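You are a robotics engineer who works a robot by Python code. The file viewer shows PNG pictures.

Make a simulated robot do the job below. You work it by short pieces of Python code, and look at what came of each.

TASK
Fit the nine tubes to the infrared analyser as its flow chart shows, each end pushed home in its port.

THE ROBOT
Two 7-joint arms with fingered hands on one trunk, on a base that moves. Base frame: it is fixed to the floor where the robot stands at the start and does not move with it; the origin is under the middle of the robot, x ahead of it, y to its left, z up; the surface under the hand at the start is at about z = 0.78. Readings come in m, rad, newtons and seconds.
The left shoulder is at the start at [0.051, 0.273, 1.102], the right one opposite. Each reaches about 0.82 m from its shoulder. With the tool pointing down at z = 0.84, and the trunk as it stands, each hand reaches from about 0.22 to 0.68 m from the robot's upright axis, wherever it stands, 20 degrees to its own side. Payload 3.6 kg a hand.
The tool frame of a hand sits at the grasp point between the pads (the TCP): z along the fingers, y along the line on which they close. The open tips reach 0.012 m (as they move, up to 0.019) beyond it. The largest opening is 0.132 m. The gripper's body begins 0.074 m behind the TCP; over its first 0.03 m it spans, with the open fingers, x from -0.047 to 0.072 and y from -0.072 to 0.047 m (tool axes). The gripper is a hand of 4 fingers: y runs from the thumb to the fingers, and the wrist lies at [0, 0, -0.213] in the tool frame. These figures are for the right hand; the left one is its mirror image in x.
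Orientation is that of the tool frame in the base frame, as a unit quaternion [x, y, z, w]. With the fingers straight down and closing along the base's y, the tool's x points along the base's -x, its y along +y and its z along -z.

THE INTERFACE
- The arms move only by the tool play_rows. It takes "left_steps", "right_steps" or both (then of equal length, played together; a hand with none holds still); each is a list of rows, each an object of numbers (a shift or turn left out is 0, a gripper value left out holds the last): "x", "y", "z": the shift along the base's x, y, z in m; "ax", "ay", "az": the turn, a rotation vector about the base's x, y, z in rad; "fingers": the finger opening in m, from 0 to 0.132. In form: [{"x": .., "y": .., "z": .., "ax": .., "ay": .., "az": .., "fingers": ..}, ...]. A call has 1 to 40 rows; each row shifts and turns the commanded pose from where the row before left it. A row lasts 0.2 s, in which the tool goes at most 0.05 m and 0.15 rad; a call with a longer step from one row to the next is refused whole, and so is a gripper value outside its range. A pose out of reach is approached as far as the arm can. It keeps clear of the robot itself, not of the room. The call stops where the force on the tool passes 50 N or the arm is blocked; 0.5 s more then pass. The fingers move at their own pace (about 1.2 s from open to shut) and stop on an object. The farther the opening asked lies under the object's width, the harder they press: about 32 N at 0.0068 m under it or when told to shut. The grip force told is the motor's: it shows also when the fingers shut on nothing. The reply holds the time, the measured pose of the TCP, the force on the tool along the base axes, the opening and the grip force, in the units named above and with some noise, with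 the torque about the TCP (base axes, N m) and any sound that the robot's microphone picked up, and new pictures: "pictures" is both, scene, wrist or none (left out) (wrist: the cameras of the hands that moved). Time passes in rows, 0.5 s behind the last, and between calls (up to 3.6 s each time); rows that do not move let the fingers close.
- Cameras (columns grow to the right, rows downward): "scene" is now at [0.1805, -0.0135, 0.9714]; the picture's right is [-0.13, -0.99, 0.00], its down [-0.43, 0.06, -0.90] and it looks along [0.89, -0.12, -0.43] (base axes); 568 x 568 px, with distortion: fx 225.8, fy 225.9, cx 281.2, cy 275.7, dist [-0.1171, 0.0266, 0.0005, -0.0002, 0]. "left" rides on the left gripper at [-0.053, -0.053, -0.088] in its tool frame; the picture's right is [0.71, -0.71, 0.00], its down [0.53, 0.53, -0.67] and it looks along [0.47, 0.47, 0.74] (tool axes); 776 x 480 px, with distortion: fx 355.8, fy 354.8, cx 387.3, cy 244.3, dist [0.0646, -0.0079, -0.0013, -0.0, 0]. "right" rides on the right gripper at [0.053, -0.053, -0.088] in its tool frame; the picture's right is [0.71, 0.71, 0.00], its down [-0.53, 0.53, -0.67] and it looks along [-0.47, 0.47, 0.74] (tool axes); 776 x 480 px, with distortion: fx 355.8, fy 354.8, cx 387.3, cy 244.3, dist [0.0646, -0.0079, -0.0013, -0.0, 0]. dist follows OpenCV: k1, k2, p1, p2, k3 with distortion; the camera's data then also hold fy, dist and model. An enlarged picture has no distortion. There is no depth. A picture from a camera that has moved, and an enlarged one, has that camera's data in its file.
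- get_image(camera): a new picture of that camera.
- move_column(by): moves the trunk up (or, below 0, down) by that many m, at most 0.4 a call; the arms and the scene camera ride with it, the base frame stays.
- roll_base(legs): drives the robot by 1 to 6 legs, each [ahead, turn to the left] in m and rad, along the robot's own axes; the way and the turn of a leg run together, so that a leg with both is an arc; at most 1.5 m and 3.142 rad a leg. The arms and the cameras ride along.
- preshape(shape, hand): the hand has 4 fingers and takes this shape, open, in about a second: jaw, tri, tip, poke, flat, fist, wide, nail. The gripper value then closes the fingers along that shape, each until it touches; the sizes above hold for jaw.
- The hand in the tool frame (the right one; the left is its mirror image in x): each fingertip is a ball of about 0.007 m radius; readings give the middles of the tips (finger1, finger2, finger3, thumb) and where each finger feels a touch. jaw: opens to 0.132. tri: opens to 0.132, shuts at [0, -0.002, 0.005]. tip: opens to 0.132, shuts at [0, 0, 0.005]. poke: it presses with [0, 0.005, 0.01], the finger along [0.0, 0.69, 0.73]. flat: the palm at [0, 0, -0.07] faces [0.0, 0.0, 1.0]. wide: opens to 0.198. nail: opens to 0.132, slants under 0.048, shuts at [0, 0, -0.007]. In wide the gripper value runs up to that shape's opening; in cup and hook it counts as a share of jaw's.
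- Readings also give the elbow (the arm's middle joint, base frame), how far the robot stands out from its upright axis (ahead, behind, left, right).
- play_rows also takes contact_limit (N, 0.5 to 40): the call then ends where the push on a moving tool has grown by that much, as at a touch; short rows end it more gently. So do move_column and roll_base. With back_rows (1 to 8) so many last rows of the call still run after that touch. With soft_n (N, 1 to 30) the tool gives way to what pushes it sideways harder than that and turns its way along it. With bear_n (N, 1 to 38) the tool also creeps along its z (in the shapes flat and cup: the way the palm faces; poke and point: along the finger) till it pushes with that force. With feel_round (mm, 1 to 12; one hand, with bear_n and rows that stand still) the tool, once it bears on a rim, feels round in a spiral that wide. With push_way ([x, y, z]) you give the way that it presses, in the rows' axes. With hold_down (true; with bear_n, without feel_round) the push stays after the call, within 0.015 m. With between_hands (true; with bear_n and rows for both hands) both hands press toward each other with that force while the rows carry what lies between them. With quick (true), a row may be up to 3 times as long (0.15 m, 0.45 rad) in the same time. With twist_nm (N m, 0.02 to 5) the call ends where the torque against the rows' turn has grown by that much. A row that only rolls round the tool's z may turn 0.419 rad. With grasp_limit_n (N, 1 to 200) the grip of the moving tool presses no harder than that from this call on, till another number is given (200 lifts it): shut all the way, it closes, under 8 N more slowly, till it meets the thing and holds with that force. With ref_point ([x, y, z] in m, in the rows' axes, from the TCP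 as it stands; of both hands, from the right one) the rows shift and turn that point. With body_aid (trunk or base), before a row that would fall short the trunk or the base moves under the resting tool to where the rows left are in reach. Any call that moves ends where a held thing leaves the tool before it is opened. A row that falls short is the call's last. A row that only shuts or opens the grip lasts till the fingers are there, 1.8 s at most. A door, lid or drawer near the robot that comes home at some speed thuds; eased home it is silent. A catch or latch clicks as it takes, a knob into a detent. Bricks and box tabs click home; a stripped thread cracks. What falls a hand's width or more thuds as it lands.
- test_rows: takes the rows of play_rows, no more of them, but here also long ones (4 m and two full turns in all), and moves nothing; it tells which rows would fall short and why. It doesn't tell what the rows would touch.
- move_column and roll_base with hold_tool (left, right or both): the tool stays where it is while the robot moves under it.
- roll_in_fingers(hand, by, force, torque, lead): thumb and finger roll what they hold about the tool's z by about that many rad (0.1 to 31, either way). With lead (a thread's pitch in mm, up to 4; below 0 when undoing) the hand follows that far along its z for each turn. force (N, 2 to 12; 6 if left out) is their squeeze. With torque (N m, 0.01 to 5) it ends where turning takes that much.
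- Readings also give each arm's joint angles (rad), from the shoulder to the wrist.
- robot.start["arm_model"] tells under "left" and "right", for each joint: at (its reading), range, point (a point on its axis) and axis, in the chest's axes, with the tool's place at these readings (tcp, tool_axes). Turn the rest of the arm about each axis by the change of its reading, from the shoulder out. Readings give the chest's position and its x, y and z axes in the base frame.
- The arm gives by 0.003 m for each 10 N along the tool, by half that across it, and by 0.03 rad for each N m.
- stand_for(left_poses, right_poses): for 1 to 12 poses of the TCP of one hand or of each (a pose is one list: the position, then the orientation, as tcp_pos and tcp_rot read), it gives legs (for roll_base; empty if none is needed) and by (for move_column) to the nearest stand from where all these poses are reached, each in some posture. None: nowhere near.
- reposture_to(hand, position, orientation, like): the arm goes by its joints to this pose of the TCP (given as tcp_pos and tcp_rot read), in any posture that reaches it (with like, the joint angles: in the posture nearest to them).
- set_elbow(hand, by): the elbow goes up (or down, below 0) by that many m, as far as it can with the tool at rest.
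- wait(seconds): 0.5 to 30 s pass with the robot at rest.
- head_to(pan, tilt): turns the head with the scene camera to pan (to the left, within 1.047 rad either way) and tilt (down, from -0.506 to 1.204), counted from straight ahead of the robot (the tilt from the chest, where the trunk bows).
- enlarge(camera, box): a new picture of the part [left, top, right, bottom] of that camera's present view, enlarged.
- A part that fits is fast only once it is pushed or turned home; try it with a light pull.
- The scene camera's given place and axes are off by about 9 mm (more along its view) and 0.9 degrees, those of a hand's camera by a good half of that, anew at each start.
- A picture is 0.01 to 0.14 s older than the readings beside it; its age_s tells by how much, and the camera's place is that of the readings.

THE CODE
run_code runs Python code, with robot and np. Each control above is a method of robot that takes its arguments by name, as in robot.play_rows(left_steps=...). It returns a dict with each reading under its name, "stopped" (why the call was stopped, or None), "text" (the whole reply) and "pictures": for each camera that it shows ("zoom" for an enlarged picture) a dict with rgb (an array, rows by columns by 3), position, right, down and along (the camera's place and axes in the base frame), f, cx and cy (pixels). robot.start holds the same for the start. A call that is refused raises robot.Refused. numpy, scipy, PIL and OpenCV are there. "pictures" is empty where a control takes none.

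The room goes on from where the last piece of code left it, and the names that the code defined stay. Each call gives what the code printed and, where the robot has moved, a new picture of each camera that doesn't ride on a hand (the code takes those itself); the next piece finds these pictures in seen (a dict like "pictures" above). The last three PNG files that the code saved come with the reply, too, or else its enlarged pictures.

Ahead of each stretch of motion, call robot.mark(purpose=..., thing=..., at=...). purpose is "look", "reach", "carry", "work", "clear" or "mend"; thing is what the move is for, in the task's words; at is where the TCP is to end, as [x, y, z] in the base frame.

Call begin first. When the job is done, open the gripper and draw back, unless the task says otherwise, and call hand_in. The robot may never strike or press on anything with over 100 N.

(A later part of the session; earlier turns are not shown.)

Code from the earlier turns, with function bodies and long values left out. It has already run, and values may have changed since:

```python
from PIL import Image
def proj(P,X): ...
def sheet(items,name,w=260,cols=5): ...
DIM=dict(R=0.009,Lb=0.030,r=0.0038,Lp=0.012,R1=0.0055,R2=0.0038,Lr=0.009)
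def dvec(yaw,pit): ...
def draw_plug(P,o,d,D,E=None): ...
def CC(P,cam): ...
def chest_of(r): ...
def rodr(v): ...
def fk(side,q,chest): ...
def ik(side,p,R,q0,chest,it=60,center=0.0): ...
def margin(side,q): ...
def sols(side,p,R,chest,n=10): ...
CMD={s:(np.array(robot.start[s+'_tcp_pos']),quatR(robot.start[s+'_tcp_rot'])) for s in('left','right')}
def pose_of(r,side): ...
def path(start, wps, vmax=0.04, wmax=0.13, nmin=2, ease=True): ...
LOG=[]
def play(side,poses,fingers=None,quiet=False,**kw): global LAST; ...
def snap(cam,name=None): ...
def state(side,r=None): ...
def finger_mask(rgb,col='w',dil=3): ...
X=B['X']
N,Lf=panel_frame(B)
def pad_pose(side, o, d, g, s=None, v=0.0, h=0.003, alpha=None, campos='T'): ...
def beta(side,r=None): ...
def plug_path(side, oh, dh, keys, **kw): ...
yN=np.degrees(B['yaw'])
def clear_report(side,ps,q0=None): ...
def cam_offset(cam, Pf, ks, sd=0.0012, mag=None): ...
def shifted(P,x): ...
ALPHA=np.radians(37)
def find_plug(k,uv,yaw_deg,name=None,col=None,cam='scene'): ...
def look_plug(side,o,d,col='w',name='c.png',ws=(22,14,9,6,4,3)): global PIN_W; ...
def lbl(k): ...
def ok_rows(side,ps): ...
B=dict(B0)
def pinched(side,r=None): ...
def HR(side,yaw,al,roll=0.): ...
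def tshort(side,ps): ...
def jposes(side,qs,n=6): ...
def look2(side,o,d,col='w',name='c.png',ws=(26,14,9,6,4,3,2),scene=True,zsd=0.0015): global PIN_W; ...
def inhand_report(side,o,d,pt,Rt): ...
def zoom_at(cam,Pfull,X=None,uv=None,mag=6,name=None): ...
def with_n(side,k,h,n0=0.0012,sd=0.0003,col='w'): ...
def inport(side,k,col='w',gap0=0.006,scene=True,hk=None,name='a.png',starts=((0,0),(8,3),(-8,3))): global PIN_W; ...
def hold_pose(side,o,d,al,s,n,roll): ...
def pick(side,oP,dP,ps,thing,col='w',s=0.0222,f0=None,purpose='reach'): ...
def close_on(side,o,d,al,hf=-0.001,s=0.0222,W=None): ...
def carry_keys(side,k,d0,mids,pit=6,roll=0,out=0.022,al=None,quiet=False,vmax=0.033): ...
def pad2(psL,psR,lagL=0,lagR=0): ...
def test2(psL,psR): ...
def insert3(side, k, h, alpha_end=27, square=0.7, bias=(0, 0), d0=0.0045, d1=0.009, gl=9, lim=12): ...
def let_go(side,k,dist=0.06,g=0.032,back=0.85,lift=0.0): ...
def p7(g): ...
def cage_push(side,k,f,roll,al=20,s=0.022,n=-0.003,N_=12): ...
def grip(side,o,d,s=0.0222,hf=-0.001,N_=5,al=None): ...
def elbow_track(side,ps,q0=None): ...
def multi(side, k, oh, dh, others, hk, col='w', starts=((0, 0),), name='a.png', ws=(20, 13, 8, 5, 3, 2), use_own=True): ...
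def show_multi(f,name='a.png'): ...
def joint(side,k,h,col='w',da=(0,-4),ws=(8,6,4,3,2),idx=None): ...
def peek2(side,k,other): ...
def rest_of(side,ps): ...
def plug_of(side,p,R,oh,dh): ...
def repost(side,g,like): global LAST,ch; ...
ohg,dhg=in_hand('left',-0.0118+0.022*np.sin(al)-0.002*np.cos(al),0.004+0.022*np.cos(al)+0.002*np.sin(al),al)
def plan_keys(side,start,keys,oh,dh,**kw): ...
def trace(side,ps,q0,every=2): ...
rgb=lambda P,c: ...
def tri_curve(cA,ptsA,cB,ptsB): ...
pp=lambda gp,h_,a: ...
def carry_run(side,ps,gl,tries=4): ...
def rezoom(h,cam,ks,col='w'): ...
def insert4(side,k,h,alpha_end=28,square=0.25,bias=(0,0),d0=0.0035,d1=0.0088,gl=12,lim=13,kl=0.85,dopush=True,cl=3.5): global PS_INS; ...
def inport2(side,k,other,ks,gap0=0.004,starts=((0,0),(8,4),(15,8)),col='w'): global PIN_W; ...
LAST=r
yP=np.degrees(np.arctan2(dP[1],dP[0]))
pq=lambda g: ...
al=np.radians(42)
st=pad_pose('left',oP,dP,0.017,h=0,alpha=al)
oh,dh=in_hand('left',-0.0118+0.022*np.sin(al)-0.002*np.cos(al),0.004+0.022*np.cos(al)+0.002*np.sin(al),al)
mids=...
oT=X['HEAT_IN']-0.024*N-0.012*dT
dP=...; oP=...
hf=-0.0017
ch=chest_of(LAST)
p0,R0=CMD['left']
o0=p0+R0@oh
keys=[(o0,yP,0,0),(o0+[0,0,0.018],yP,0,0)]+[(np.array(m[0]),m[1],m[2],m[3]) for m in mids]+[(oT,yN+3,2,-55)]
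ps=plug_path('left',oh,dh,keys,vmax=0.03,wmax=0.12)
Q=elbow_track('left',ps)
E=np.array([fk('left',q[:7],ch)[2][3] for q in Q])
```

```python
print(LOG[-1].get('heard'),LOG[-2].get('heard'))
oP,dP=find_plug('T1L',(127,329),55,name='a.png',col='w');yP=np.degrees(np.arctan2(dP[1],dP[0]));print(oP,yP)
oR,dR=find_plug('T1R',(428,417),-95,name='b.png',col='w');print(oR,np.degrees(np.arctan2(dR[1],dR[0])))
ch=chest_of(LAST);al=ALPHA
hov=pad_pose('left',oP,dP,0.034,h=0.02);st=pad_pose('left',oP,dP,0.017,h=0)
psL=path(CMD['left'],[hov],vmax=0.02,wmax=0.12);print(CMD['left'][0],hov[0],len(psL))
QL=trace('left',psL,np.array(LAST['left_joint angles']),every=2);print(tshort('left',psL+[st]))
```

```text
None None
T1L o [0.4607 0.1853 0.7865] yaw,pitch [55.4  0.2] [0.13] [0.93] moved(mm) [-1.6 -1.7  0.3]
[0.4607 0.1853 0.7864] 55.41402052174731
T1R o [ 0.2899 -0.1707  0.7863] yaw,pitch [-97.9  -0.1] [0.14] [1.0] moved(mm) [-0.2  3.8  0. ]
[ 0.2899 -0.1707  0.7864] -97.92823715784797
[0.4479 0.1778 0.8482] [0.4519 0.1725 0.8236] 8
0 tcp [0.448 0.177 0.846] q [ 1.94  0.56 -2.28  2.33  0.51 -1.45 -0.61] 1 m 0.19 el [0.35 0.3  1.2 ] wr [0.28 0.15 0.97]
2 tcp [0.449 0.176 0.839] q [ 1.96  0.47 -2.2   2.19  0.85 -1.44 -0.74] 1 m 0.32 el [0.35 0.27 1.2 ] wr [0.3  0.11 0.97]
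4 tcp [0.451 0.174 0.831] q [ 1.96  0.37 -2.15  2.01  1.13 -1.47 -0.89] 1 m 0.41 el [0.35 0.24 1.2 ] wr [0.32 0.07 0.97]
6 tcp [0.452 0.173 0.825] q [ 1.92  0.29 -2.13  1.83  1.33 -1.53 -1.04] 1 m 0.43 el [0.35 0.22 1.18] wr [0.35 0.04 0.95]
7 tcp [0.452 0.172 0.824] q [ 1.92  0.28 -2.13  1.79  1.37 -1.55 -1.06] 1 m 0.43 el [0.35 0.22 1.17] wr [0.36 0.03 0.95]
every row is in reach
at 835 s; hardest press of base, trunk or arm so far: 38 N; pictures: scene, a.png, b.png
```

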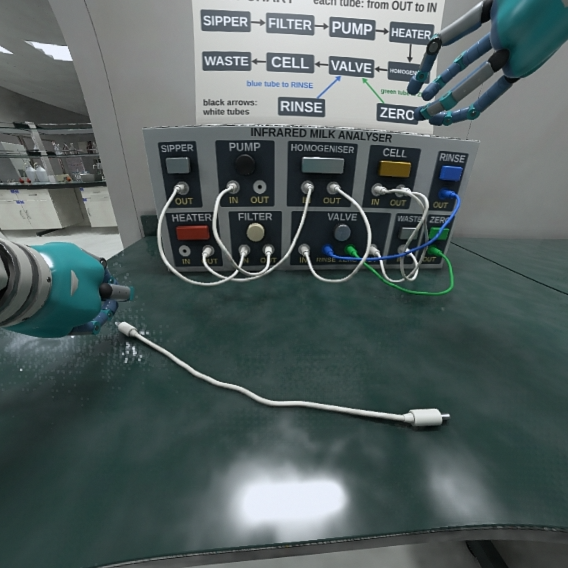

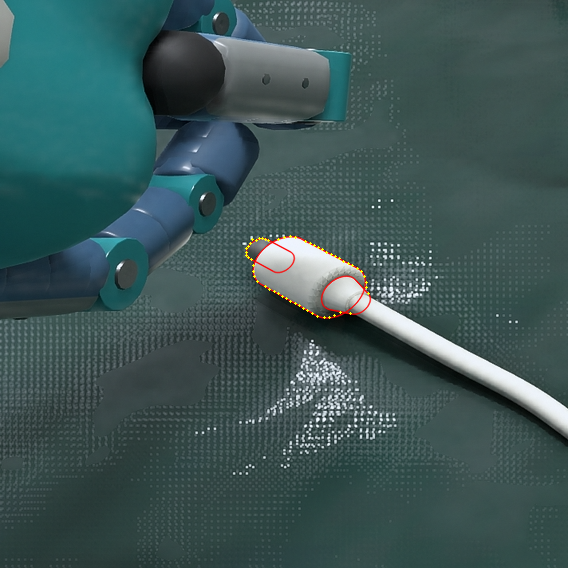

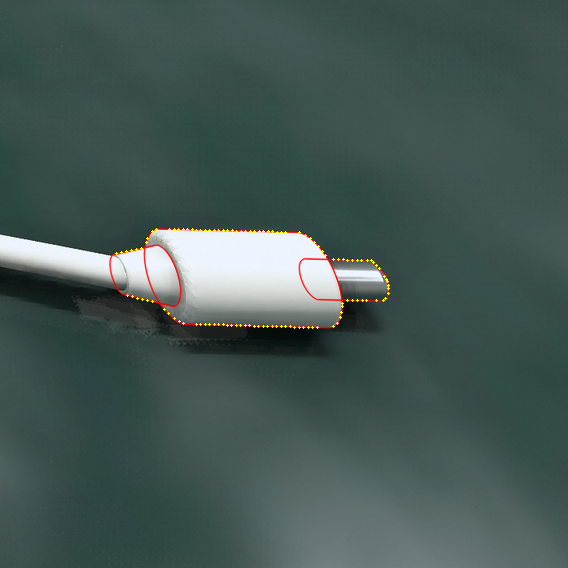

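```python
robot.mark(purpose='mend',thing='white tube end for '+lbl('HEAT_IN'),at=st[0].tolist())
r=play('left',psL,fingers=0.034);print(r['left_joint angles'],r['left_elbow'])
if not r['stopped']: oP,dP,f=look_plug('left',oP,dP)
for i,r_ in enumerate(LOG):
    for sd in ('left','right'):
        if r_.get(sd+'_gripper_force',0)>3 and r_[sd+'_tcp_pos'][2]<0.806:
            p_,R_=pose_of(r_,sd);print(i,sd,'z %.4f'%p_[2],'alpha %.0f'%np.degrees(np.arcsin(-R_[2,2])),'Fz',r_[sd+'_ft_force'][2],'gap',r_[sd+'_finger_gap'],'grip',r_[sd+'_gripper_force'],np.round(np.array(r_[sd+'_fingertips'])*1000,1).tolist())
```

```text
t=836.7 left pos [0.4503 0.1732 0.8245] err(mm) [-1.6  0.7  0.9] rot err [ 1. -0. -3.] F [-0.7, -0.2, -0.4] gap 0.0332 grip 0.1 | stopped: None
[1.913, 0.288, -2.121, 1.808, 1.356, -1.562, -1.061] [0.3543, 0.2205, 1.1737]
  plug [0.4612 0.188  0.7869] yaw 55.4 135 [0.49] [0.96] vs expected mm [0.6 2.7 0.5] | hand err [-1.4  1.7  1.3]
3 right z 0.8051 alpha 32 Fz 6.4 gap 0.0 grip 25.0 [[6.1, -0.4, 5.7], [-0.2, 5.4, 5.5], [-4.9, 0.6, 6.0], [0.1, -5.9, 6.0]]
7 right z 0.8033 alpha 32 Fz -0.1 gap 0.0183 grip 12.3 [[2.8, 0.2, -1.0], [0.1, 14.8, 5.0], [-13.4, -0.3, 4.8], [-0.3, -7.8, 1.2]]
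21 right z 0.8038 alpha 40 Fz -0.4 gap 0.0232 grip 4.7 [[10.6, 0.5, 2.3], [-0.3, 15.7, 4.3], [-15.4, -0.5, 4.2], [-0.4, -13.7, 2.6]]
25 right z 0.7984 alpha 40 Fz 4.0 gap 0.0247 grip 5.2 [[13.0, 0.0, 2.8], [0.0, 16.2, 3.0], [-15.4, 0.0, 4.1], [-0.1, -14.8, 2.8]]
26 right z 0.7981 alpha 40 Fz 8.4 gap 0.0247 grip 5.1 [[13.0, 0.0, 2.8], [0.0, 16.2, 3.0], [-15.7, 0.4, 3.6], [-0.1, -14.8, 2.8]]
32 right z 0.7994 alpha 37 Fz 6.6 gap 0.0264 grip 4.6 [[13.1, 0.9, 1.7], [0.3, 16.3, 3.2], [-16.4, -0.9, 3.5], [0.0, -14.2, 2.6]]
41 right z 0.8003 alpha 37 Fz 8.2 gap 0.023 grip 5.1 [[11.8, 0.4, 1.7], [-0.4, 15.7, 3.9], [-16.1, 0.4, 3.5], [0.3, -12.9, 2.9]]
54 right z 0.8001 alpha 37 Fz 6.3 gap 0.023 grip 5.1 [[8.9, -0.2, 2.4], [0.0, 16.3, 4.6], [-16.2, 0.4, 4.1], [0.2, -14.7, 2.7]]
60 right z 0.7998 alpha 37 Fz 4.7 gap 0.0262 grip 5.1 [[14.1, 0.2, 2.0], [0.7, 16.2, 3.1], [-16.9, 0.5, 2.9], [-0.3, -15.0, 2.7]]
67 left z 0.7950 alpha 76 Fz 2.1 gap 0.0226 grip 5.1 [[-15.9, 0.1, 4.2], [0.0, 16.5, 3.7], [14.5, 0.3, 2.8], [0.6, -14.7, 3.7]]
68 left z 0.8044 alpha 76 Fz -0.1 gap 0.0214 grip 6.1 [[-17.4, 0.0, 4.8], [0.2, 14.7, 4.6], [9.4, 0.4, 0.8], [0.1, -10.2, 1.6]]
70 left z 0.7975 alpha 64 Fz 0.3 gap 0.0214 grip 6.9 [[-15.5, 0.0, 4.3], [0.2, 14.7, 4.6], [9.4, 0.4, 0.8], [0.1, -10.2, 1.6]]
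73 right z 0.8001 alpha 37 Fz 5.0 gap 0.0065 grip 5.2 [[7.0, 0.3, 5.3], [-0.1, 15.9, 4.2], [-15.7, 0.1, 3.6], [0.3, -4.1, 5.3]]
84 right z 0.7995 alpha 37 Fz 6.6 gap 0.0237 grip 5.0 [[11.2, -0.5, 1.9], [-0.2, 15.7, 3.5], [-15.8, 0.1, 4.0], [0.4, -13.7, 3.6]]
90 right z 0.8012 alpha 53 Fz 0.6 gap 0.0258 grip 5.3 [[13.0, 0.0, 2.1], [0.4, 16.3, 4.0], [-15.9, 1.3, 3.8], [-0.8, -15.0, 3.9]]
97 right z 0.8014 alpha 38 Fz 11.7 gap 0.0 grip 4.8 [[6.3, 1.1, 10.4], [-0.6, 17.6, 4.4], [-14.1, -0.1, 4.1], [-0.7, -3.0, 6.8]]
99 right z 0.7993 alpha 44 Fz 7.4 gap 0.0162 grip 4.9 [[6.0, -0.3, 2.0], [-0.2, 16.4, 5.4], [-13.9, -0.3, 4.2], [0.5, -10.0, 3.2]]
105 right z 0.7996 alpha 37 Fz 5.3 gap 0.0221 grip 5.0 [[11.6, -0.5, 1.6], [0.1, 15.4, 4.3], [-15.9, -0.1, 3.9], [-0.6, -12.9, 2.5]]
111 right z 0.8002 alpha 37 Fz 6.2 gap 0.0262 grip 5.2 [[12.0, 0.4, 2.3], [0.0, 16.2, 3.4], [-15.7, 0.1, 3.3], [1.0, -16.1, 2.6]]
119 left z 0.7993 alpha 39 Fz 4.1 gap 0.0252 grip 5.2 [[-11.9, -0.2, 1.8], [-0.3, 15.6, 3.8], [15.7, 0.1, 3.5], [0.0, -14.5, 3.6]]
127 right z 0.8001 alpha 37 Fz 4.8 gap 0.0062 grip 5.4 [[8.0, 0.0, 5.8], [0.7, 16.0, 4.1], [-16.1, -0.4, 4.0], [-0.1, -3.8, 4.8]]
145 left z 0.7998 alpha 37 Fz 5.3 gap 0.0213 grip 4.8 [[-8.8, 0.0, 1.6], [0.2, 16.3, 3.9], [16.7, 0.6, 3.7], [-0.2, -12.2, 2.7]]
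152 right z 0.7998 alpha 37 Fz 5.6 gap 0.0244 grip 5.2 [[10.5, -0.4, 2.0], [-0.5, 15.7, 4.7], [-16.0, 0.4, 4.5], [-0.3, -14.6, 3.5]]
159 left z 0.7988 alpha 46 Fz 2.3 gap 0.0213 grip 5.1 [[-10.4, 0.4, 1.9], [0.1, 16.5, 3.7], [16.5, -0.7, 4.0], [-0.2, -11.3, 3.4]]
170 left z 0.7996 alpha 42 Fz 3.6 gap 0.0066 grip 5.5 [[-6.4, -0.8, 5.7], [0.6, 15.6, 4.0], [15.7, 0.2, 3.3], [0.3, -4.9, 5.0]]
171 left z 0.7994 alpha 42 Fz 2.4 gap 0.0109 grip 5.0 [[-7.4, -0.5, 4.9], [0.0, 17.2, 3.8], [15.7, 0.2, 3.3], [-0.3, -6.0, 3.6]]
at 837 s; hardest press of base, trunk or arm so far: 38 N; pictures: scene, c.png
```

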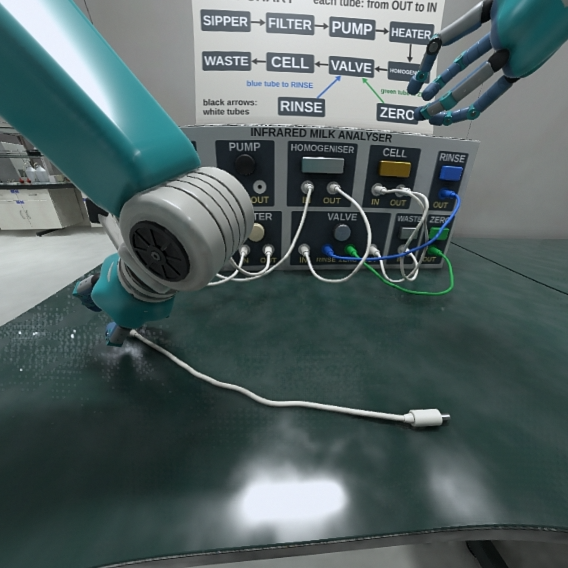

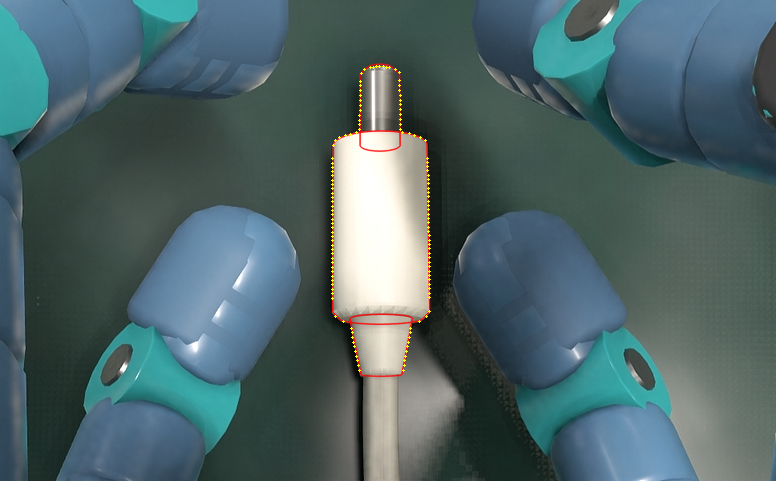

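```python
r=grip('left',oP,dP,s=0.0222,hf=-0.0012);state('left')
```

```text
t=838.4 left pos [0.4513 0.1707 0.8003] err(mm) [ 0.8 -1.8  2.4] rot err [-0. -3. -2.] F [-0.5, 0.7, 6.8] gap 0.0263 grip 4.6 | stopped: None
    left_touch: [-, [0.0036, 0.0139, 0.0044], [0.0128, 0.0038, 0.0045], -]
[(1, 'tip u,z', np.float64(-10.9), np.float64(2.9), 'touch', np.float64(-12.4), np.float64(4.4)), (2, 'tip u,z', np.float64(-11.1), np.float64(3.1), 'touch', np.float64(-11.7), np.float64(4.5))]
left_ft_force: [-0.5, 0.7, 6.8]
left_torque: [-0.12, 0.04, 0.01]
left_finger_gap: 0.0263
left_gripper_force: 4.6
left_fingertips: [[-0.0132, -0.0004, 0.0017], [-0.0006, 0.016, 0.0029], [0.0164, -0.0007, 0.0031], [-0.0002, -0.0146, 0.003]]
left_touch: [-, [0.0036, 0.0139, 0.0044], [0.0128, 0.0038, 0.0045], -]
at 840 s; hardest press of base, trunk or arm so far: 38 N; pictures: scene, b.png
```

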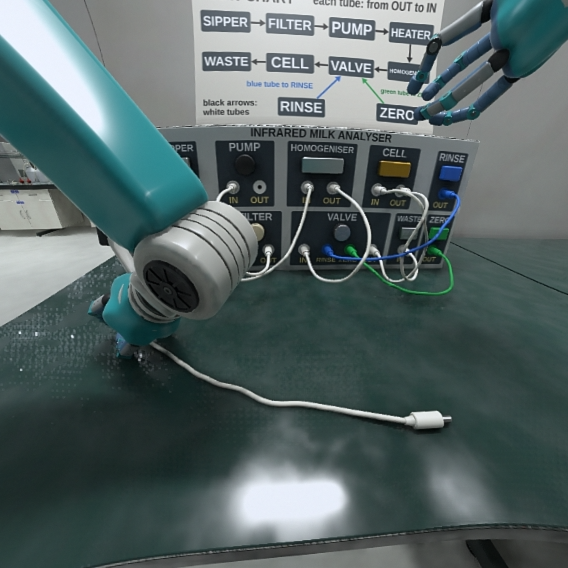

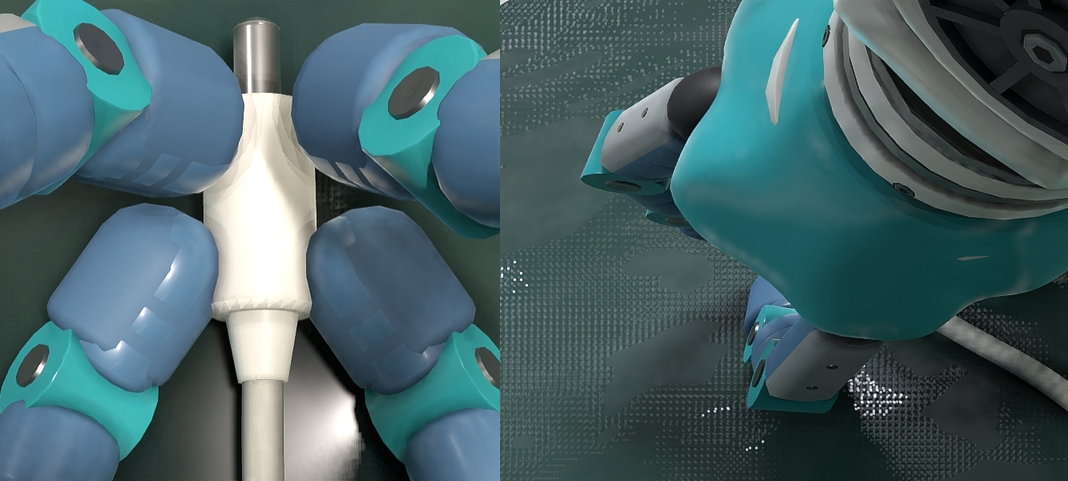

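```python
ch=chest_of(LAST)
mids=[((0.485,0.197,0.826),38,3,-10),((0.525,0.19,0.835),18,3,-28),((0.565,0.168,0.832),3,2,-42),((0.592,0.148,0.829),-2,2,-47)]
ps,oh,dh=carry_keys('left','HEAT_IN',dP,mids,pit=2,roll=-48,out=0.023,vmax=0.028)
Q=elbow_track('left',ps);E=np.array([fk('left',q[:7],ch)[2][3] for q in Q])
if ok_rows('left',ps) and E[:,2].min()>0.95:
    robot.mark(purpose='carry',thing='white tube end to '+lbl('HEAT_IN'),at=ps[-1][0].tolist())
    r=carry_run('left',ps,9);print(r['left_joint angles'],r['left_elbow']);beta('left')
    Pr=snap('right');Pl=snap('left');Image.fromarray(np.hstack([rgb(Pl,'left'),rgb(Pr,'right')])).save('c.png')
    if pinched('left') and not r['stopped']:
        h=multi('left','HEAT_IN',oh,dh,{'scene':['HEAT_IN','PUMP_OUT']},['HEAT_IN'],starts=((0,0),(6,0),(-6,0),(0,8),(0,-8)),name='b.png')
```

```text
n 14 wrist min z 0.917, min to panel 0.226 | palm min z 0.858 | cam min z 0.921, to panel 0.084
every row is in reach
  margins [0.43 0.41 0.37 0.32 0.27 0.22 0.17 0.12 0.09 0.09 0.12 0.17 0.2  0.21] elbow z min 1.160
t=846.3 left pos [0.5977 0.1486 0.8364] err(mm) [-0.1 -1.1 -1.1] rot err [ 6.  5. -0.] F [1.0, -0.3, 0.0] gap 0.0243 grip 8.5 | stopped: None
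    left_touch: [-, [0.0046, 0.0115, 0.005], [0.0136, 0.0037, 0.0052], -]
[1.538, 0.909, -2.033, 1.778, -0.501, -0.621, -0.646] [0.3229, 0.4334, 1.1199]
[(1, 'tip u,z', np.float64(-10.2), np.float64(3.4), 'touch', np.float64(-11.4), np.float64(5.0)), (2, 'tip u,z', np.float64(-11.1), np.float64(3.1), 'touch', np.float64(-12.2), np.float64(5.2))]
  left panel seen off (out,left,up) [-1.58  1.47  1.98] inliers {'HEAT_IN': 118}
  scene panel seen off (out,left,up) [-0.36 -0.04  0.09] inliers {'HEAT_IN': 107, 'PUMP_OUT': 120}
  starts [(114, [6.3, 9.5], [24.4, 0.9, 2.6]), (114, [6.6, 9.7], [24.5, 0.9, 2.7]), (61, [-7.1, -2.5], [24.1, -4.9, -2.6]), (38, [5.3, 10.7], [24.6, 0.0, 3.4]), (17, [1.8, -0.9], [23.7, -1.7, -4.3])]
  in hand alpha 46.9 yaw -1.5 s 21.4 n 2.2 v -1.0
at 852 s; hardest press of base, trunk or arm so far: 38 N; pictures: scene, c.png, b.png
```

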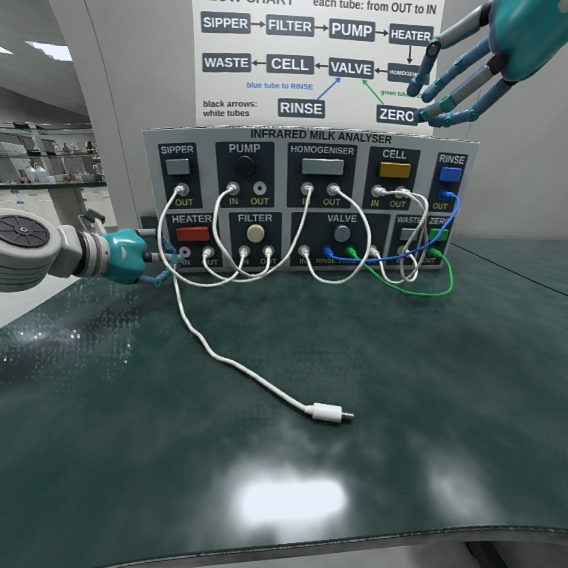

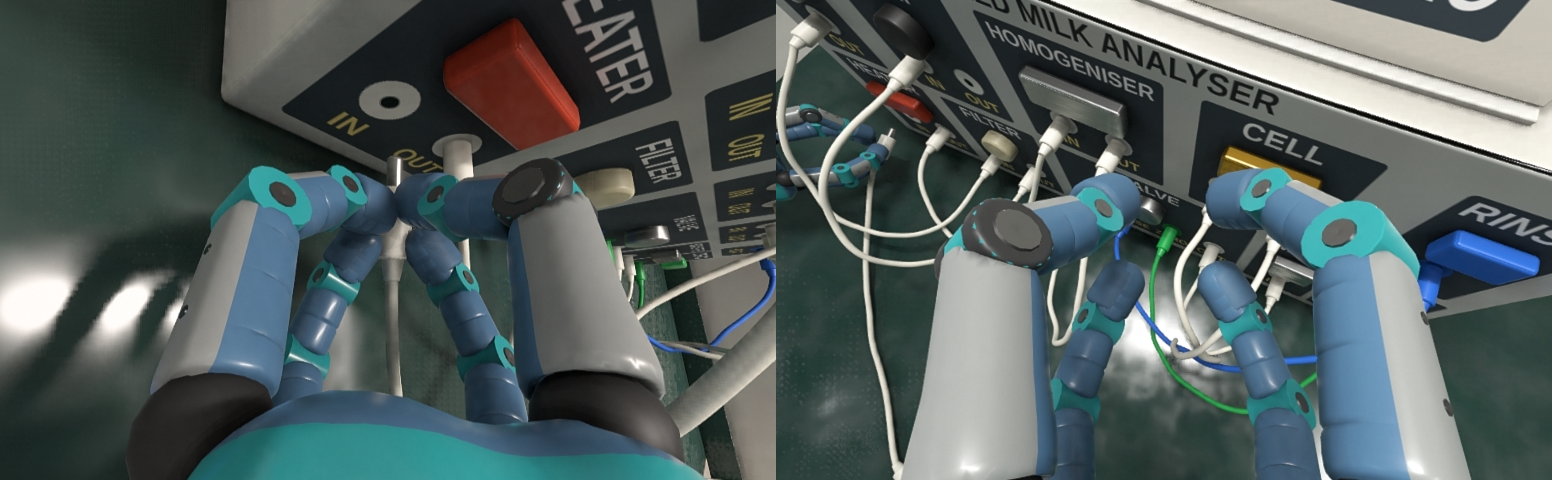

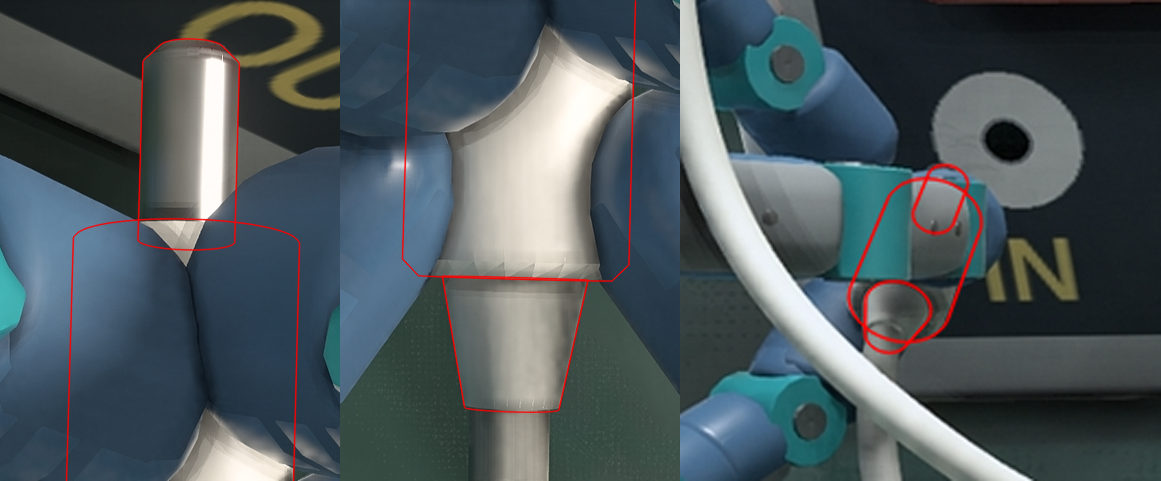

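```python
Po=snap('right');xs,ims=cam_offset('right',Po,['HEAT_OUT','FIL_IN','PUMP_OUT','SIP_OUT'],sd=0.0015);sheet(ims,'c.png',w=380,cols=4)
Z=zoom_at('right',Po,uv=proj(shifted(CC(Po,'right'),xs),h['o']+0.002*h['d']),mag=6)
hh=dict(h);hh['Zs']=list(h['Zs'][:2])+[shifted(CC(Z,'right'),xs)];hh['Ms']=list(h['Ms'][:2])+[finger_mask(Z['rgb'],'w',2)]
h2=joint('left','HEAT_IN',hh,da=(0,-4),ws=(12,8,5,3,2))
Image.fromarray(draw_plug(h2['Zs'][2],h2['o'],h2['d'],DIM,h2['Es'][2][1])).save('b.png')
```

```text
right panel seen off (out,left,up) [0.75 0.99 0.8 ] inliers {'HEAT_OUT': 74, 'FIL_IN': 18, 'PUMP_OUT': 120, 'SIP_OUT': 96}
   140 [ 6.9 10.1] [25.   1.8  3.4] [85, 53, 71] [0.41, 0.89, 0.19]
   140 [ 6.9 10.1] [25.   1.8  3.4] [85, 53, 71] [0.41, 0.89, 0.19]
  in hand alpha 47.7 yaw -1.6 s 21.1 n 1.4 v -1.0
at 857 s; hardest press of base, trunk or arm so far: 38 N; pictures: c.png, a.png, b.png
```

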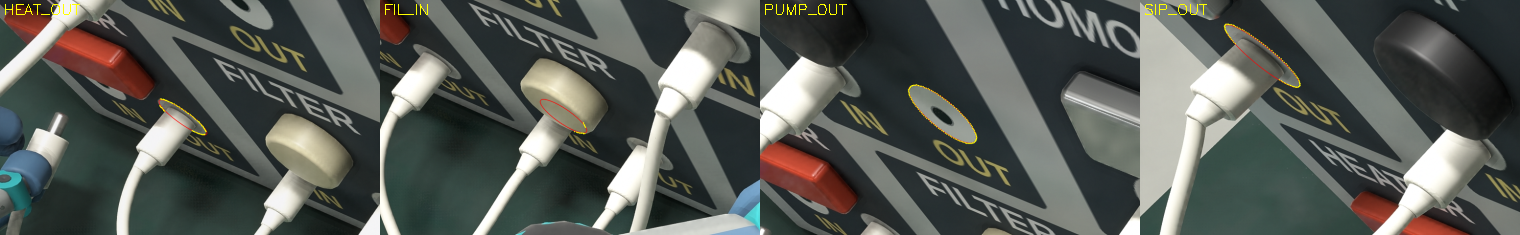

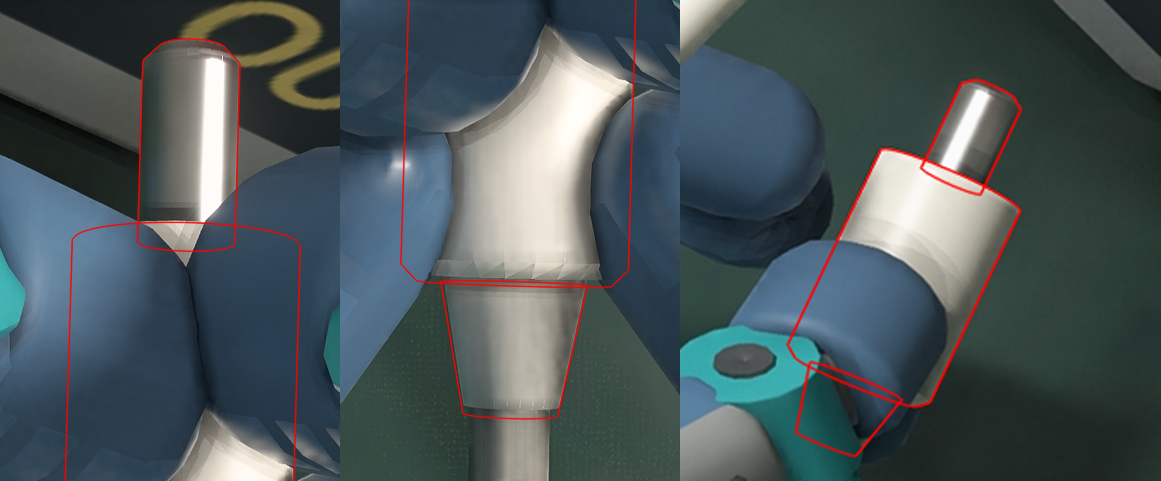

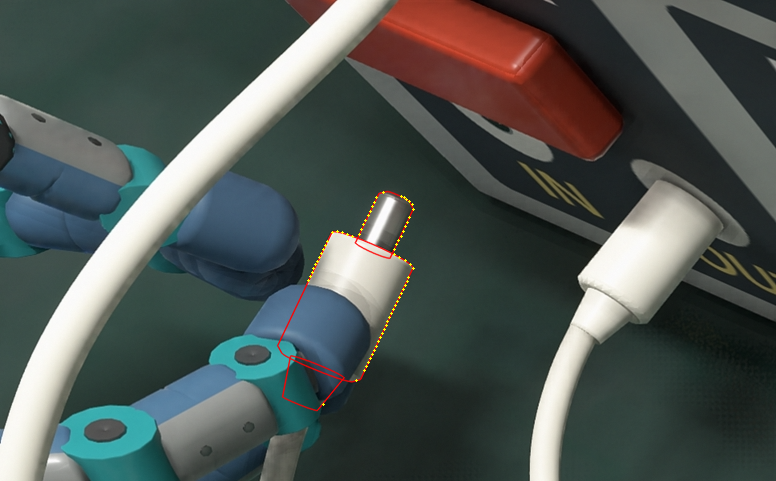

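```python
p0,R0=CMD['left'];tip=h['tip']*0.6+h2['tip']*0.4;d=h['d']*0.6+h2['d']*0.4;d/=np.linalg.norm(d)
oh,dh=(tip-0.012*d-p0)@R0,d@R0
Qs=rodr(N*np.radians(-9))@rodr(np.cross(d,N)*0.58);gtip=X['HEAT_IN']-0.005*N
g=(gtip+Qs@(p0-tip),Qs@R0);ps=path(CMD['left'],[g],vmax=0.007,wmax=0.07)
print(len(ps),tshort('left',ps))
robot.mark(purpose='work',thing='tube end into '+lbl('HEAT_IN'),at=(g[0]+0.017*N).tolist())
r=play('left',ps);beta('left')
h=multi('left','HEAT_IN',oh,dh,{'right':['HEAT_OUT','PUMP_OUT','SIP_OUT']},['HEAT_IN'],starts=((0,0),(4,0),(-4,0)),name='b.png')
h2=joint('left','HEAT_IN',h,da=(0,-4),ws=(12,8,5,3,2))
```

```text
5 every row is in reach
t=860.8 left pos [0.618  0.1493 0.8354] err(mm) [0.2 1.7 1.3] rot err [ 2. -3.  4.] F [0.1, 0.0, -0.1] gap 0.0243 grip 9.4 | stopped: None
    left_touch: [-, [0.0041, 0.0126, 0.006], [0.0146, 0.0038, 0.0054], -]
[(1, 'tip u,z', np.float64(-10.2), np.float64(3.4), 'touch', np.float64(-11.8), np.float64(6.0)), (2, 'tip u,z', np.float64(-11.1), np.float64(3.1), 'touch', np.float64(-13.0), np.float64(5.4))]
  left panel seen off (out,left,up) [-1.62  2.03  1.49] inliers {'HEAT_IN': 112}
  right panel seen off (out,left,up) [0.67 1.16 0.69] inliers {'HEAT_OUT': 77, 'PUMP_OUT': 120, 'SIP_OUT': 95}
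  starts [(90, [2.6, 3.5], [4.6, 0.1, 0.2]), (85, [2.1, 2.8], [3.7, 0.2, 0.2]), (85, [2.5, 3.1], [3.7, 0.3, 0.3])]
  in hand alpha 46.1 yaw -1.7 s 21.6 n 1.7 v -1.2
   152 [4.7 4.9] [5.1 1.3 0.9] [71, 27, 79] [0.39, 0.37, 0.12]
   152 [4.7 4.9] [5.1 1.3 0.9] [71, 27, 79] [0.39, 0.37, 0.12]
  in hand alpha 48.7 yaw -1.8 s 21.2 n 1.7 v -1.1
at 866 s; hardest press of base, trunk or arm so far: 38 N; pictures: scene, b.png, a.png
```

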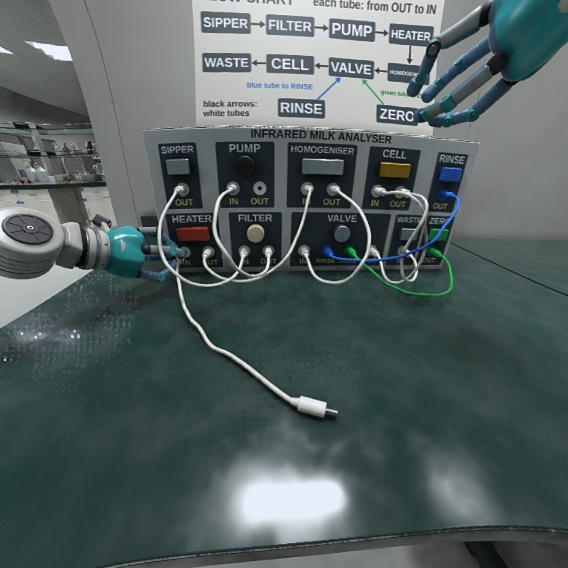

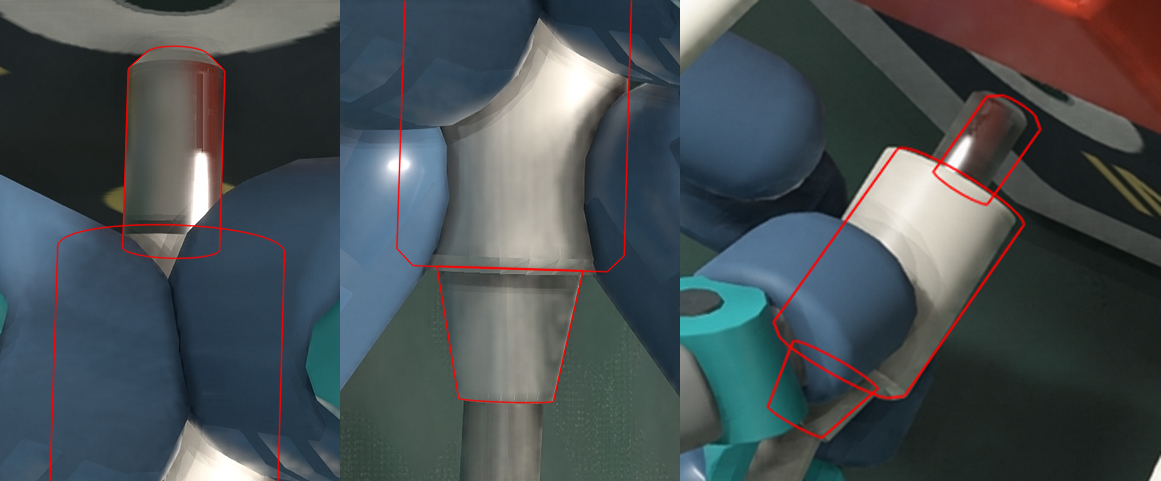

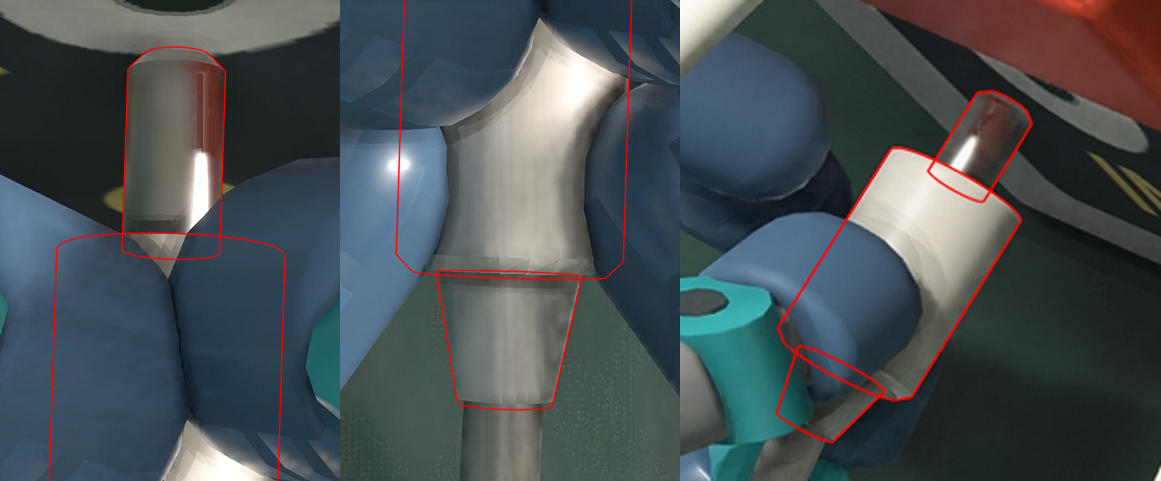

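```python
hm=dict(h);hm['tip']=h['tip']*0.7+h2['tip']*0.3;dm=h['d']*0.5+h2['d']*0.5;dm/=np.linalg.norm(dm);hm['d']=dm;hm['dh']=dm@h['Rt'];hm['oh']=(hm['tip']-0.012*dm-h['pt'])@h['Rt']
ok=insert4('left','HEAT_IN',hm,alpha_end=27,square=0.0,d0=0.0045,d1=0.009,kl=0.9,gl=12,lim=13,cl=4)
print(ok);state('left');peek2('left','HEAT_IN','right')
```

```text
hand alpha 42.1, lateral [0.1 1.9 2.1]
t=869.8 left pos [0.6295 0.1491 0.8381] err(mm) [ 1.2 -0.1  1.8] rot err [-4.  2. -7.] F [-0.2, -0.8, -0.5] gap 0.0242 grip 9.6 | stopped: None
    left_touch: [-, [0.004, 0.013, 0.0081], [0.0138, 0.0041, 0.0069], -]
[(1, 'tip u,z', np.float64(-10.2), np.float64(3.4), 'touch', np.float64(-12.0), np.float64(8.1)), (2, 'tip u,z', np.float64(-11.1), np.float64(3.1), 'touch', np.float64(-12.7), np.float64(6.9))]
  flatten 15.1 deg (left 0.5), pin depth by travel 10.2 mm
t=871.4 left pos [0.6331 0.1501 0.8369] err(mm) [-0.8  1.2  0.6] rot err [-6.  2. -9.] F [-5.6, 2.7, 2.6] gap 0.0238 grip 11.7 | stopped: None
    left_touch: [-, [0.0049, 0.0121, 0.0074], [0.0146, 0.0044, 0.0083], -]
    heard: snap
  SNAP
[(1, 'tip u,z', np.float64(-10.2), np.float64(3.4), 'touch', np.float64(-12.0), np.float64(7.4)), (2, 'tip u,z', np.float64(-11.1), np.float64(3.1), 'touch', np.float64(-13.4), np.float64(8.3))]
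True
left_ft_force: [-5.6, 2.7, 2.6]
left_torque: [-0.01, 0.06, -0.07]
left_finger_gap: 0.0238
left_gripper_force: 11.7
left_fingertips: [[-0.0047, -0.0002, -0.0025], [0.0001, 0.0143, 0.0034], [0.0164, -0.0007, 0.0031], [-0.0006, -0.0083, -0.0009]]
left_touch: [-, [0.0049, 0.0121, 0.0074], [0.0146, 0.0044, 0.0083], -]
at 873 s; hardest press of base, trunk or arm so far: 38 N; pictures: scene, b.png
```

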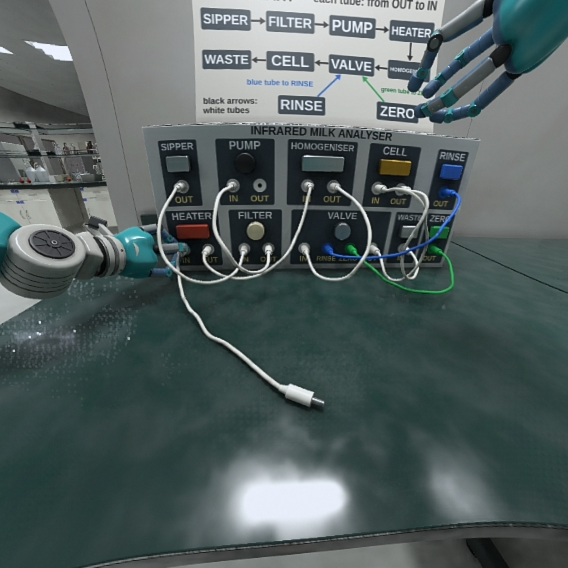

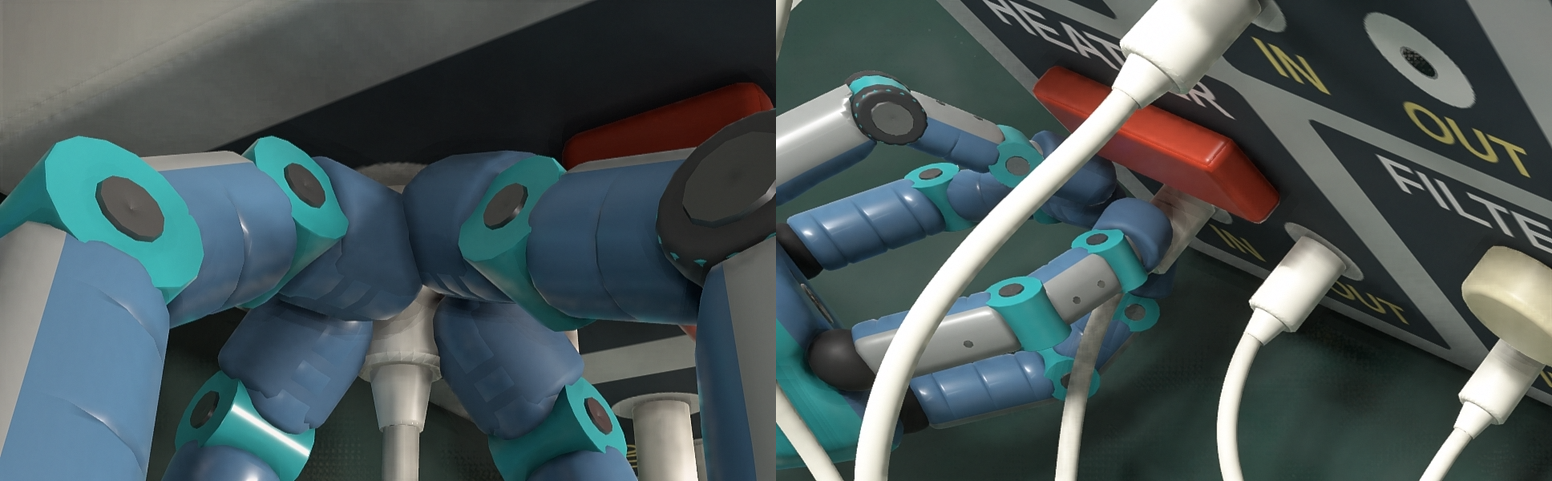

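```python
r=let_go('left','HEAT_IN',dist=0.085,back=0.6,lift=0.005);print(r['left_joint angles'])
peek2('left','HEAT_IN','right')
ch=chest_of(LAST);ql=np.array(LAST['left_joint angles'])
oP,dP=find_plug('T1R',(302,396),-122,name='a.png',col='w');yP=np.degrees(np.arctan2(dP[1],dP[0]));print(oP,yP)
hov=pad_pose('left',oP,dP,0.034,h=0.02);st=pad_pose('left',oP,dP,0.017,h=0)
psL=path(CMD['left'],[(np.array([0.50,0.19,0.905]),HR('left',-22,30,-38)),(np.array([0.425,0.095,0.925]),HR('left',-60,33,-15)),(np.array([0.36,0.0,0.89]),HR('left',-98,36,-3)),(hov[0]+[0.003,0.006,0.025],HR('left',yP+3,37)),hov])
print(len(psL));QL=trace('left',psL,ql,every=3);print(tshort('left',psL))
mids=[((0.36,-0.078,0.832),-96,5,-5),((0.42,-0.078,0.887),-62,7,-14),((0.485,-0.062,0.936),-35,6,-24),((0.55,-0.036,0.955),-13,3,-29)]
dT=dvec(B['yaw'],np.radians(2));oT=X['PUMP_OUT']-0.024*N-0.012*dT
keys=[(oP,yP,0,0),(oP+[0,0,0.018],yP,1.5,0)]+[(np.array(m[0]),m[1],m[2],m[3]) for m in mids]+[(oT,yN,2,-29)]
ps=plan_keys('left',st,keys,ohg,dhg,vmax=0.033,wmax=0.13);print(len(ps))
qs,_=ik('left',*st,QL[-1,:7],ch);Q=trace('left',ps,qs,every=3)
for q in sols('left',*st,ch,n=30): print(q.round(2),'%.2f'%margin('left',q),fk('left',q,ch)[2][3].round(3))
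```

```text
every row is in reach
t=877.2 left pos [0.5837 0.1844 0.8643] err(mm) [0.9 0.3 1.5] rot err [-3.  4. -9.] F [-0.6, -0.1, 0.4] gap 0.0344 grip 0.2 | stopped: None
[1.442, 1.056, -1.927, 1.925, -0.564, -0.778, -0.59]
T1R o [ 0.3261 -0.0567  0.7861] yaw,pitch [-121.1    0.1] [0.07] [1.0] moved(mm) [ 2.6  2.4 -0.2]
[ 0.3261 -0.0567  0.7864] -121.14203007142102
21
0 tcp [0.571 0.186 0.87 ] q [ 1.47  1.09 -1.95  1.97 -0.58 -0.76 -0.63] 1 m 0.54 el [0.29 0.48 1.11] wr [0.39 0.28 0.93]
3 tcp [0.507 0.19  0.902] q [ 1.66  1.29 -2.1   2.18 -0.64 -0.53 -0.85] 1 m 0.33 el [0.25 0.51 1.17] wr [0.36 0.32 0.98]
6 tcp [0.466 0.166 0.917] q [ 1.73  1.34 -2.1   2.23 -0.84 -0.3  -0.94] 1 m 0.28 el [0.24 0.52 1.19] wr [0.35 0.32 1.01]
9 tcp [0.434 0.109 0.925] q [ 1.84  1.23 -2.1   2.23 -0.92 -0.15 -1.04] 1 m 0.28 el [0.26 0.49 1.21] wr [0.36 0.28 1.03]
12 tcp [0.398 0.058 0.918] q [ 1.62  1.15 -1.77  2.18 -1.09  0.13 -1.15] 1 m 0.33 el [0.28 0.48 1.16] wr [0.37 0.24 1.03]
15 tcp [0.364 0.007 0.894] q [ 1.45  0.95 -1.54  2.06 -1.06  0.41 -1.46] 1 m 0.45 el [0.32 0.45 1.11] wr [0.39 0.18 1.02]
18 tcp [ 0.339 -0.034  0.856] q [ 1.33  0.71 -1.43  1.83 -0.98  0.71 -1.85] 1 m 0.68 el [0.34 0.39 1.05] wr [0.41 0.12 0.98]
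20 tcp [ 0.334 -0.043  0.824] q [ 1.28  0.62 -1.43  1.72 -0.97  0.78 -1.98] 1 m 0.79 el [0.34 0.37 1.02] wr [0.42 0.1  0.95]
every row is in reach
19
0 tcp [ 0.336 -0.041  0.815] q [ 1.24  0.62 -1.42  1.7  -0.96  0.79 -2.03] 1 m 0.81 el [0.34 0.37 1.01] wr [0.42 0.11 0.94]
3 tcp [ 0.358 -0.058  0.84 ] q [ 1.32  0.69 -1.51  1.84 -1.04  0.43 -1.64] 1 m 0.67 el [0.34 0.39 1.04] wr [0.4  0.12 0.95]
6 tcp [ 0.386 -0.058  0.869] q [ 1.77  0.67 -2.01  1.99 -1.04 -0.21 -1.1 ] 1 m 0.52 el [0.35 0.35 1.16] wr [0.37 0.13 0.98]
9 tcp [ 0.422 -0.059  0.906] q [ 2.03  0.58 -2.18  2.07 -0.55 -0.53 -1.07] 1 m 0.39 el [0.34 0.3  1.23] wr [0.35 0.11 1.01]
12 tcp [ 0.469 -0.047  0.945] q [ 2.16  0.56 -2.19  2.08 -0.18 -0.65 -0.97] 1 m 0.37 el [0.32 0.28 1.27] wr [0.35 0.1  1.04]
15 tcp [ 0.525 -0.028  0.966] q [ 2.27  0.49 -2.23  1.98  0.22 -0.7  -0.89] 1 m 0.34 el [0.31 0.25 1.29] wr [0.37 0.08 1.07]
18 tcp [ 0.587 -0.013  0.965] q [ 2.28  0.39 -2.3   1.76  0.46 -0.63 -0.9 ] 1 m 0.26 el [0.31 0.22 1.29] wr [0.42 0.06 1.07]
18 tcp [ 0.587 -0.013  0.965] q [ 2.28  0.39 -2.3   1.76  0.46 -0.63 -0.9 ] 1 m 0.26 el [0.31 0.22 1.29] wr [0.42 0.06 1.07]
[ 0.97  0.51 -1.09  1.67  1.82 -1.07  1.27] 0.84 [0.303 0.368 0.933]
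[ 1.07  0.56 -1.23  1.67 -1.2   0.95 -1.92] 0.84 [0.318 0.372 0.962]
[ 1.4   0.6  -1.66  1.68 -0.7   0.65 -2.22] 0.78 [0.351 0.357 1.051]
[ 1.88  0.38 -2.31  1.66 -2.51 -0.62 -0.1 ] 0.25 [0.36  0.255 1.166]
[ 1.93  0.32 -2.39  1.66  0.79  0.68  2.94] 0.07 [0.356 0.235 1.177]
at 877 s; hardest press of base, trunk or arm so far: 38 N; pictures: scene, b.png, a.png
```

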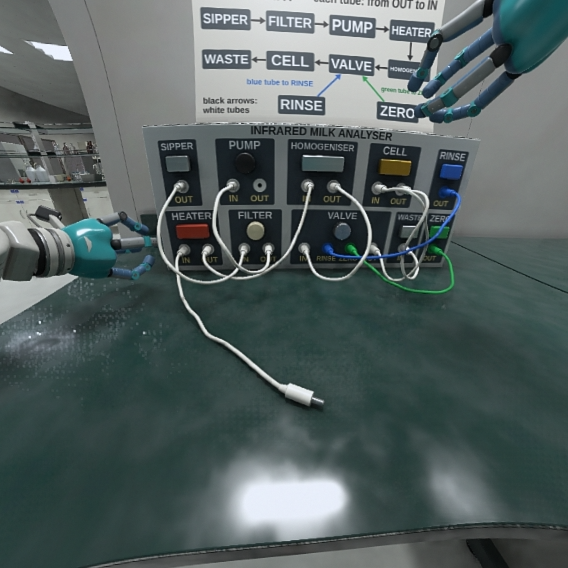

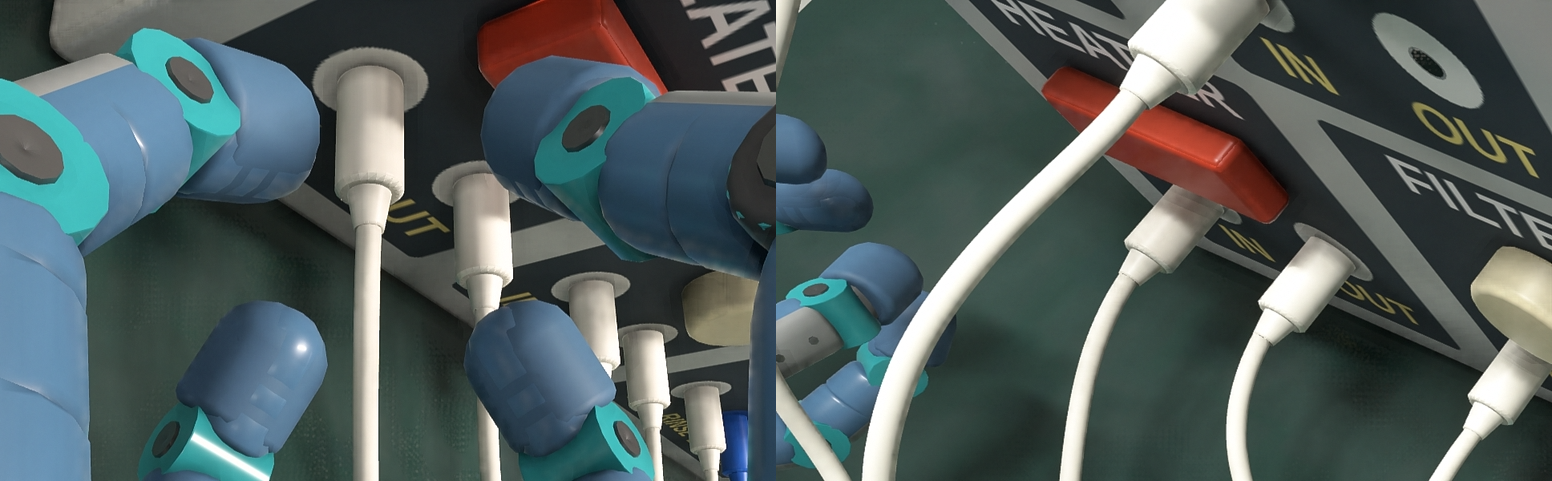

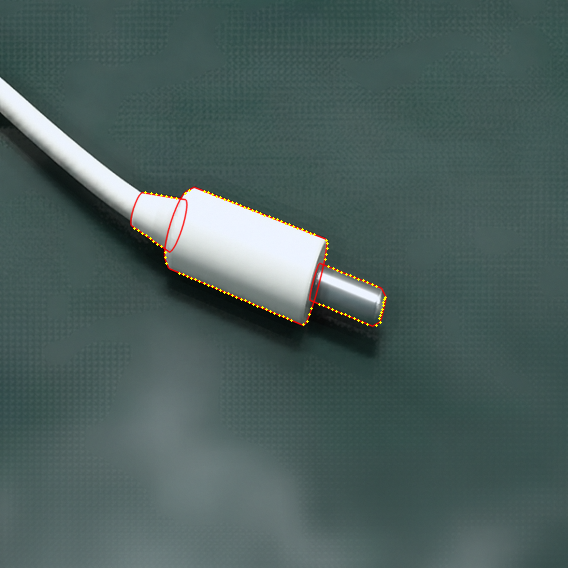

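```python
robot.mark(purpose='reach',thing='white tube end for '+lbl('PUMP_OUT'),at=st[0].tolist())
r=play('left',psL);print(r['left_joint angles'],r['left_elbow'])
if not r['stopped']: oP,dP,f=look_plug('left',oP,dP)
```

```text
t=881.7 left pos [ 0.3334 -0.0433  0.8258] err(mm) [-0.7  0.1  2.2] rot err [ 4.  5. -4.] F [-0.2, 0.1, 0.0] gap 0.0339 grip 0.1 | stopped: None
[1.274, 0.618, -1.422, 1.719, -0.974, 0.798, -1.972] [0.3421, 0.3711, 1.0251]
  plug [ 0.3238 -0.0574  0.7867] yaw -120.9 134 [0.3] [1.0] vs expected mm [-2.3 -0.7  0.3] | hand err [-0.9  0.2  2.2]
at 882 s; hardest press of base, trunk or arm so far: 38 N; pictures: scene, c.png
```

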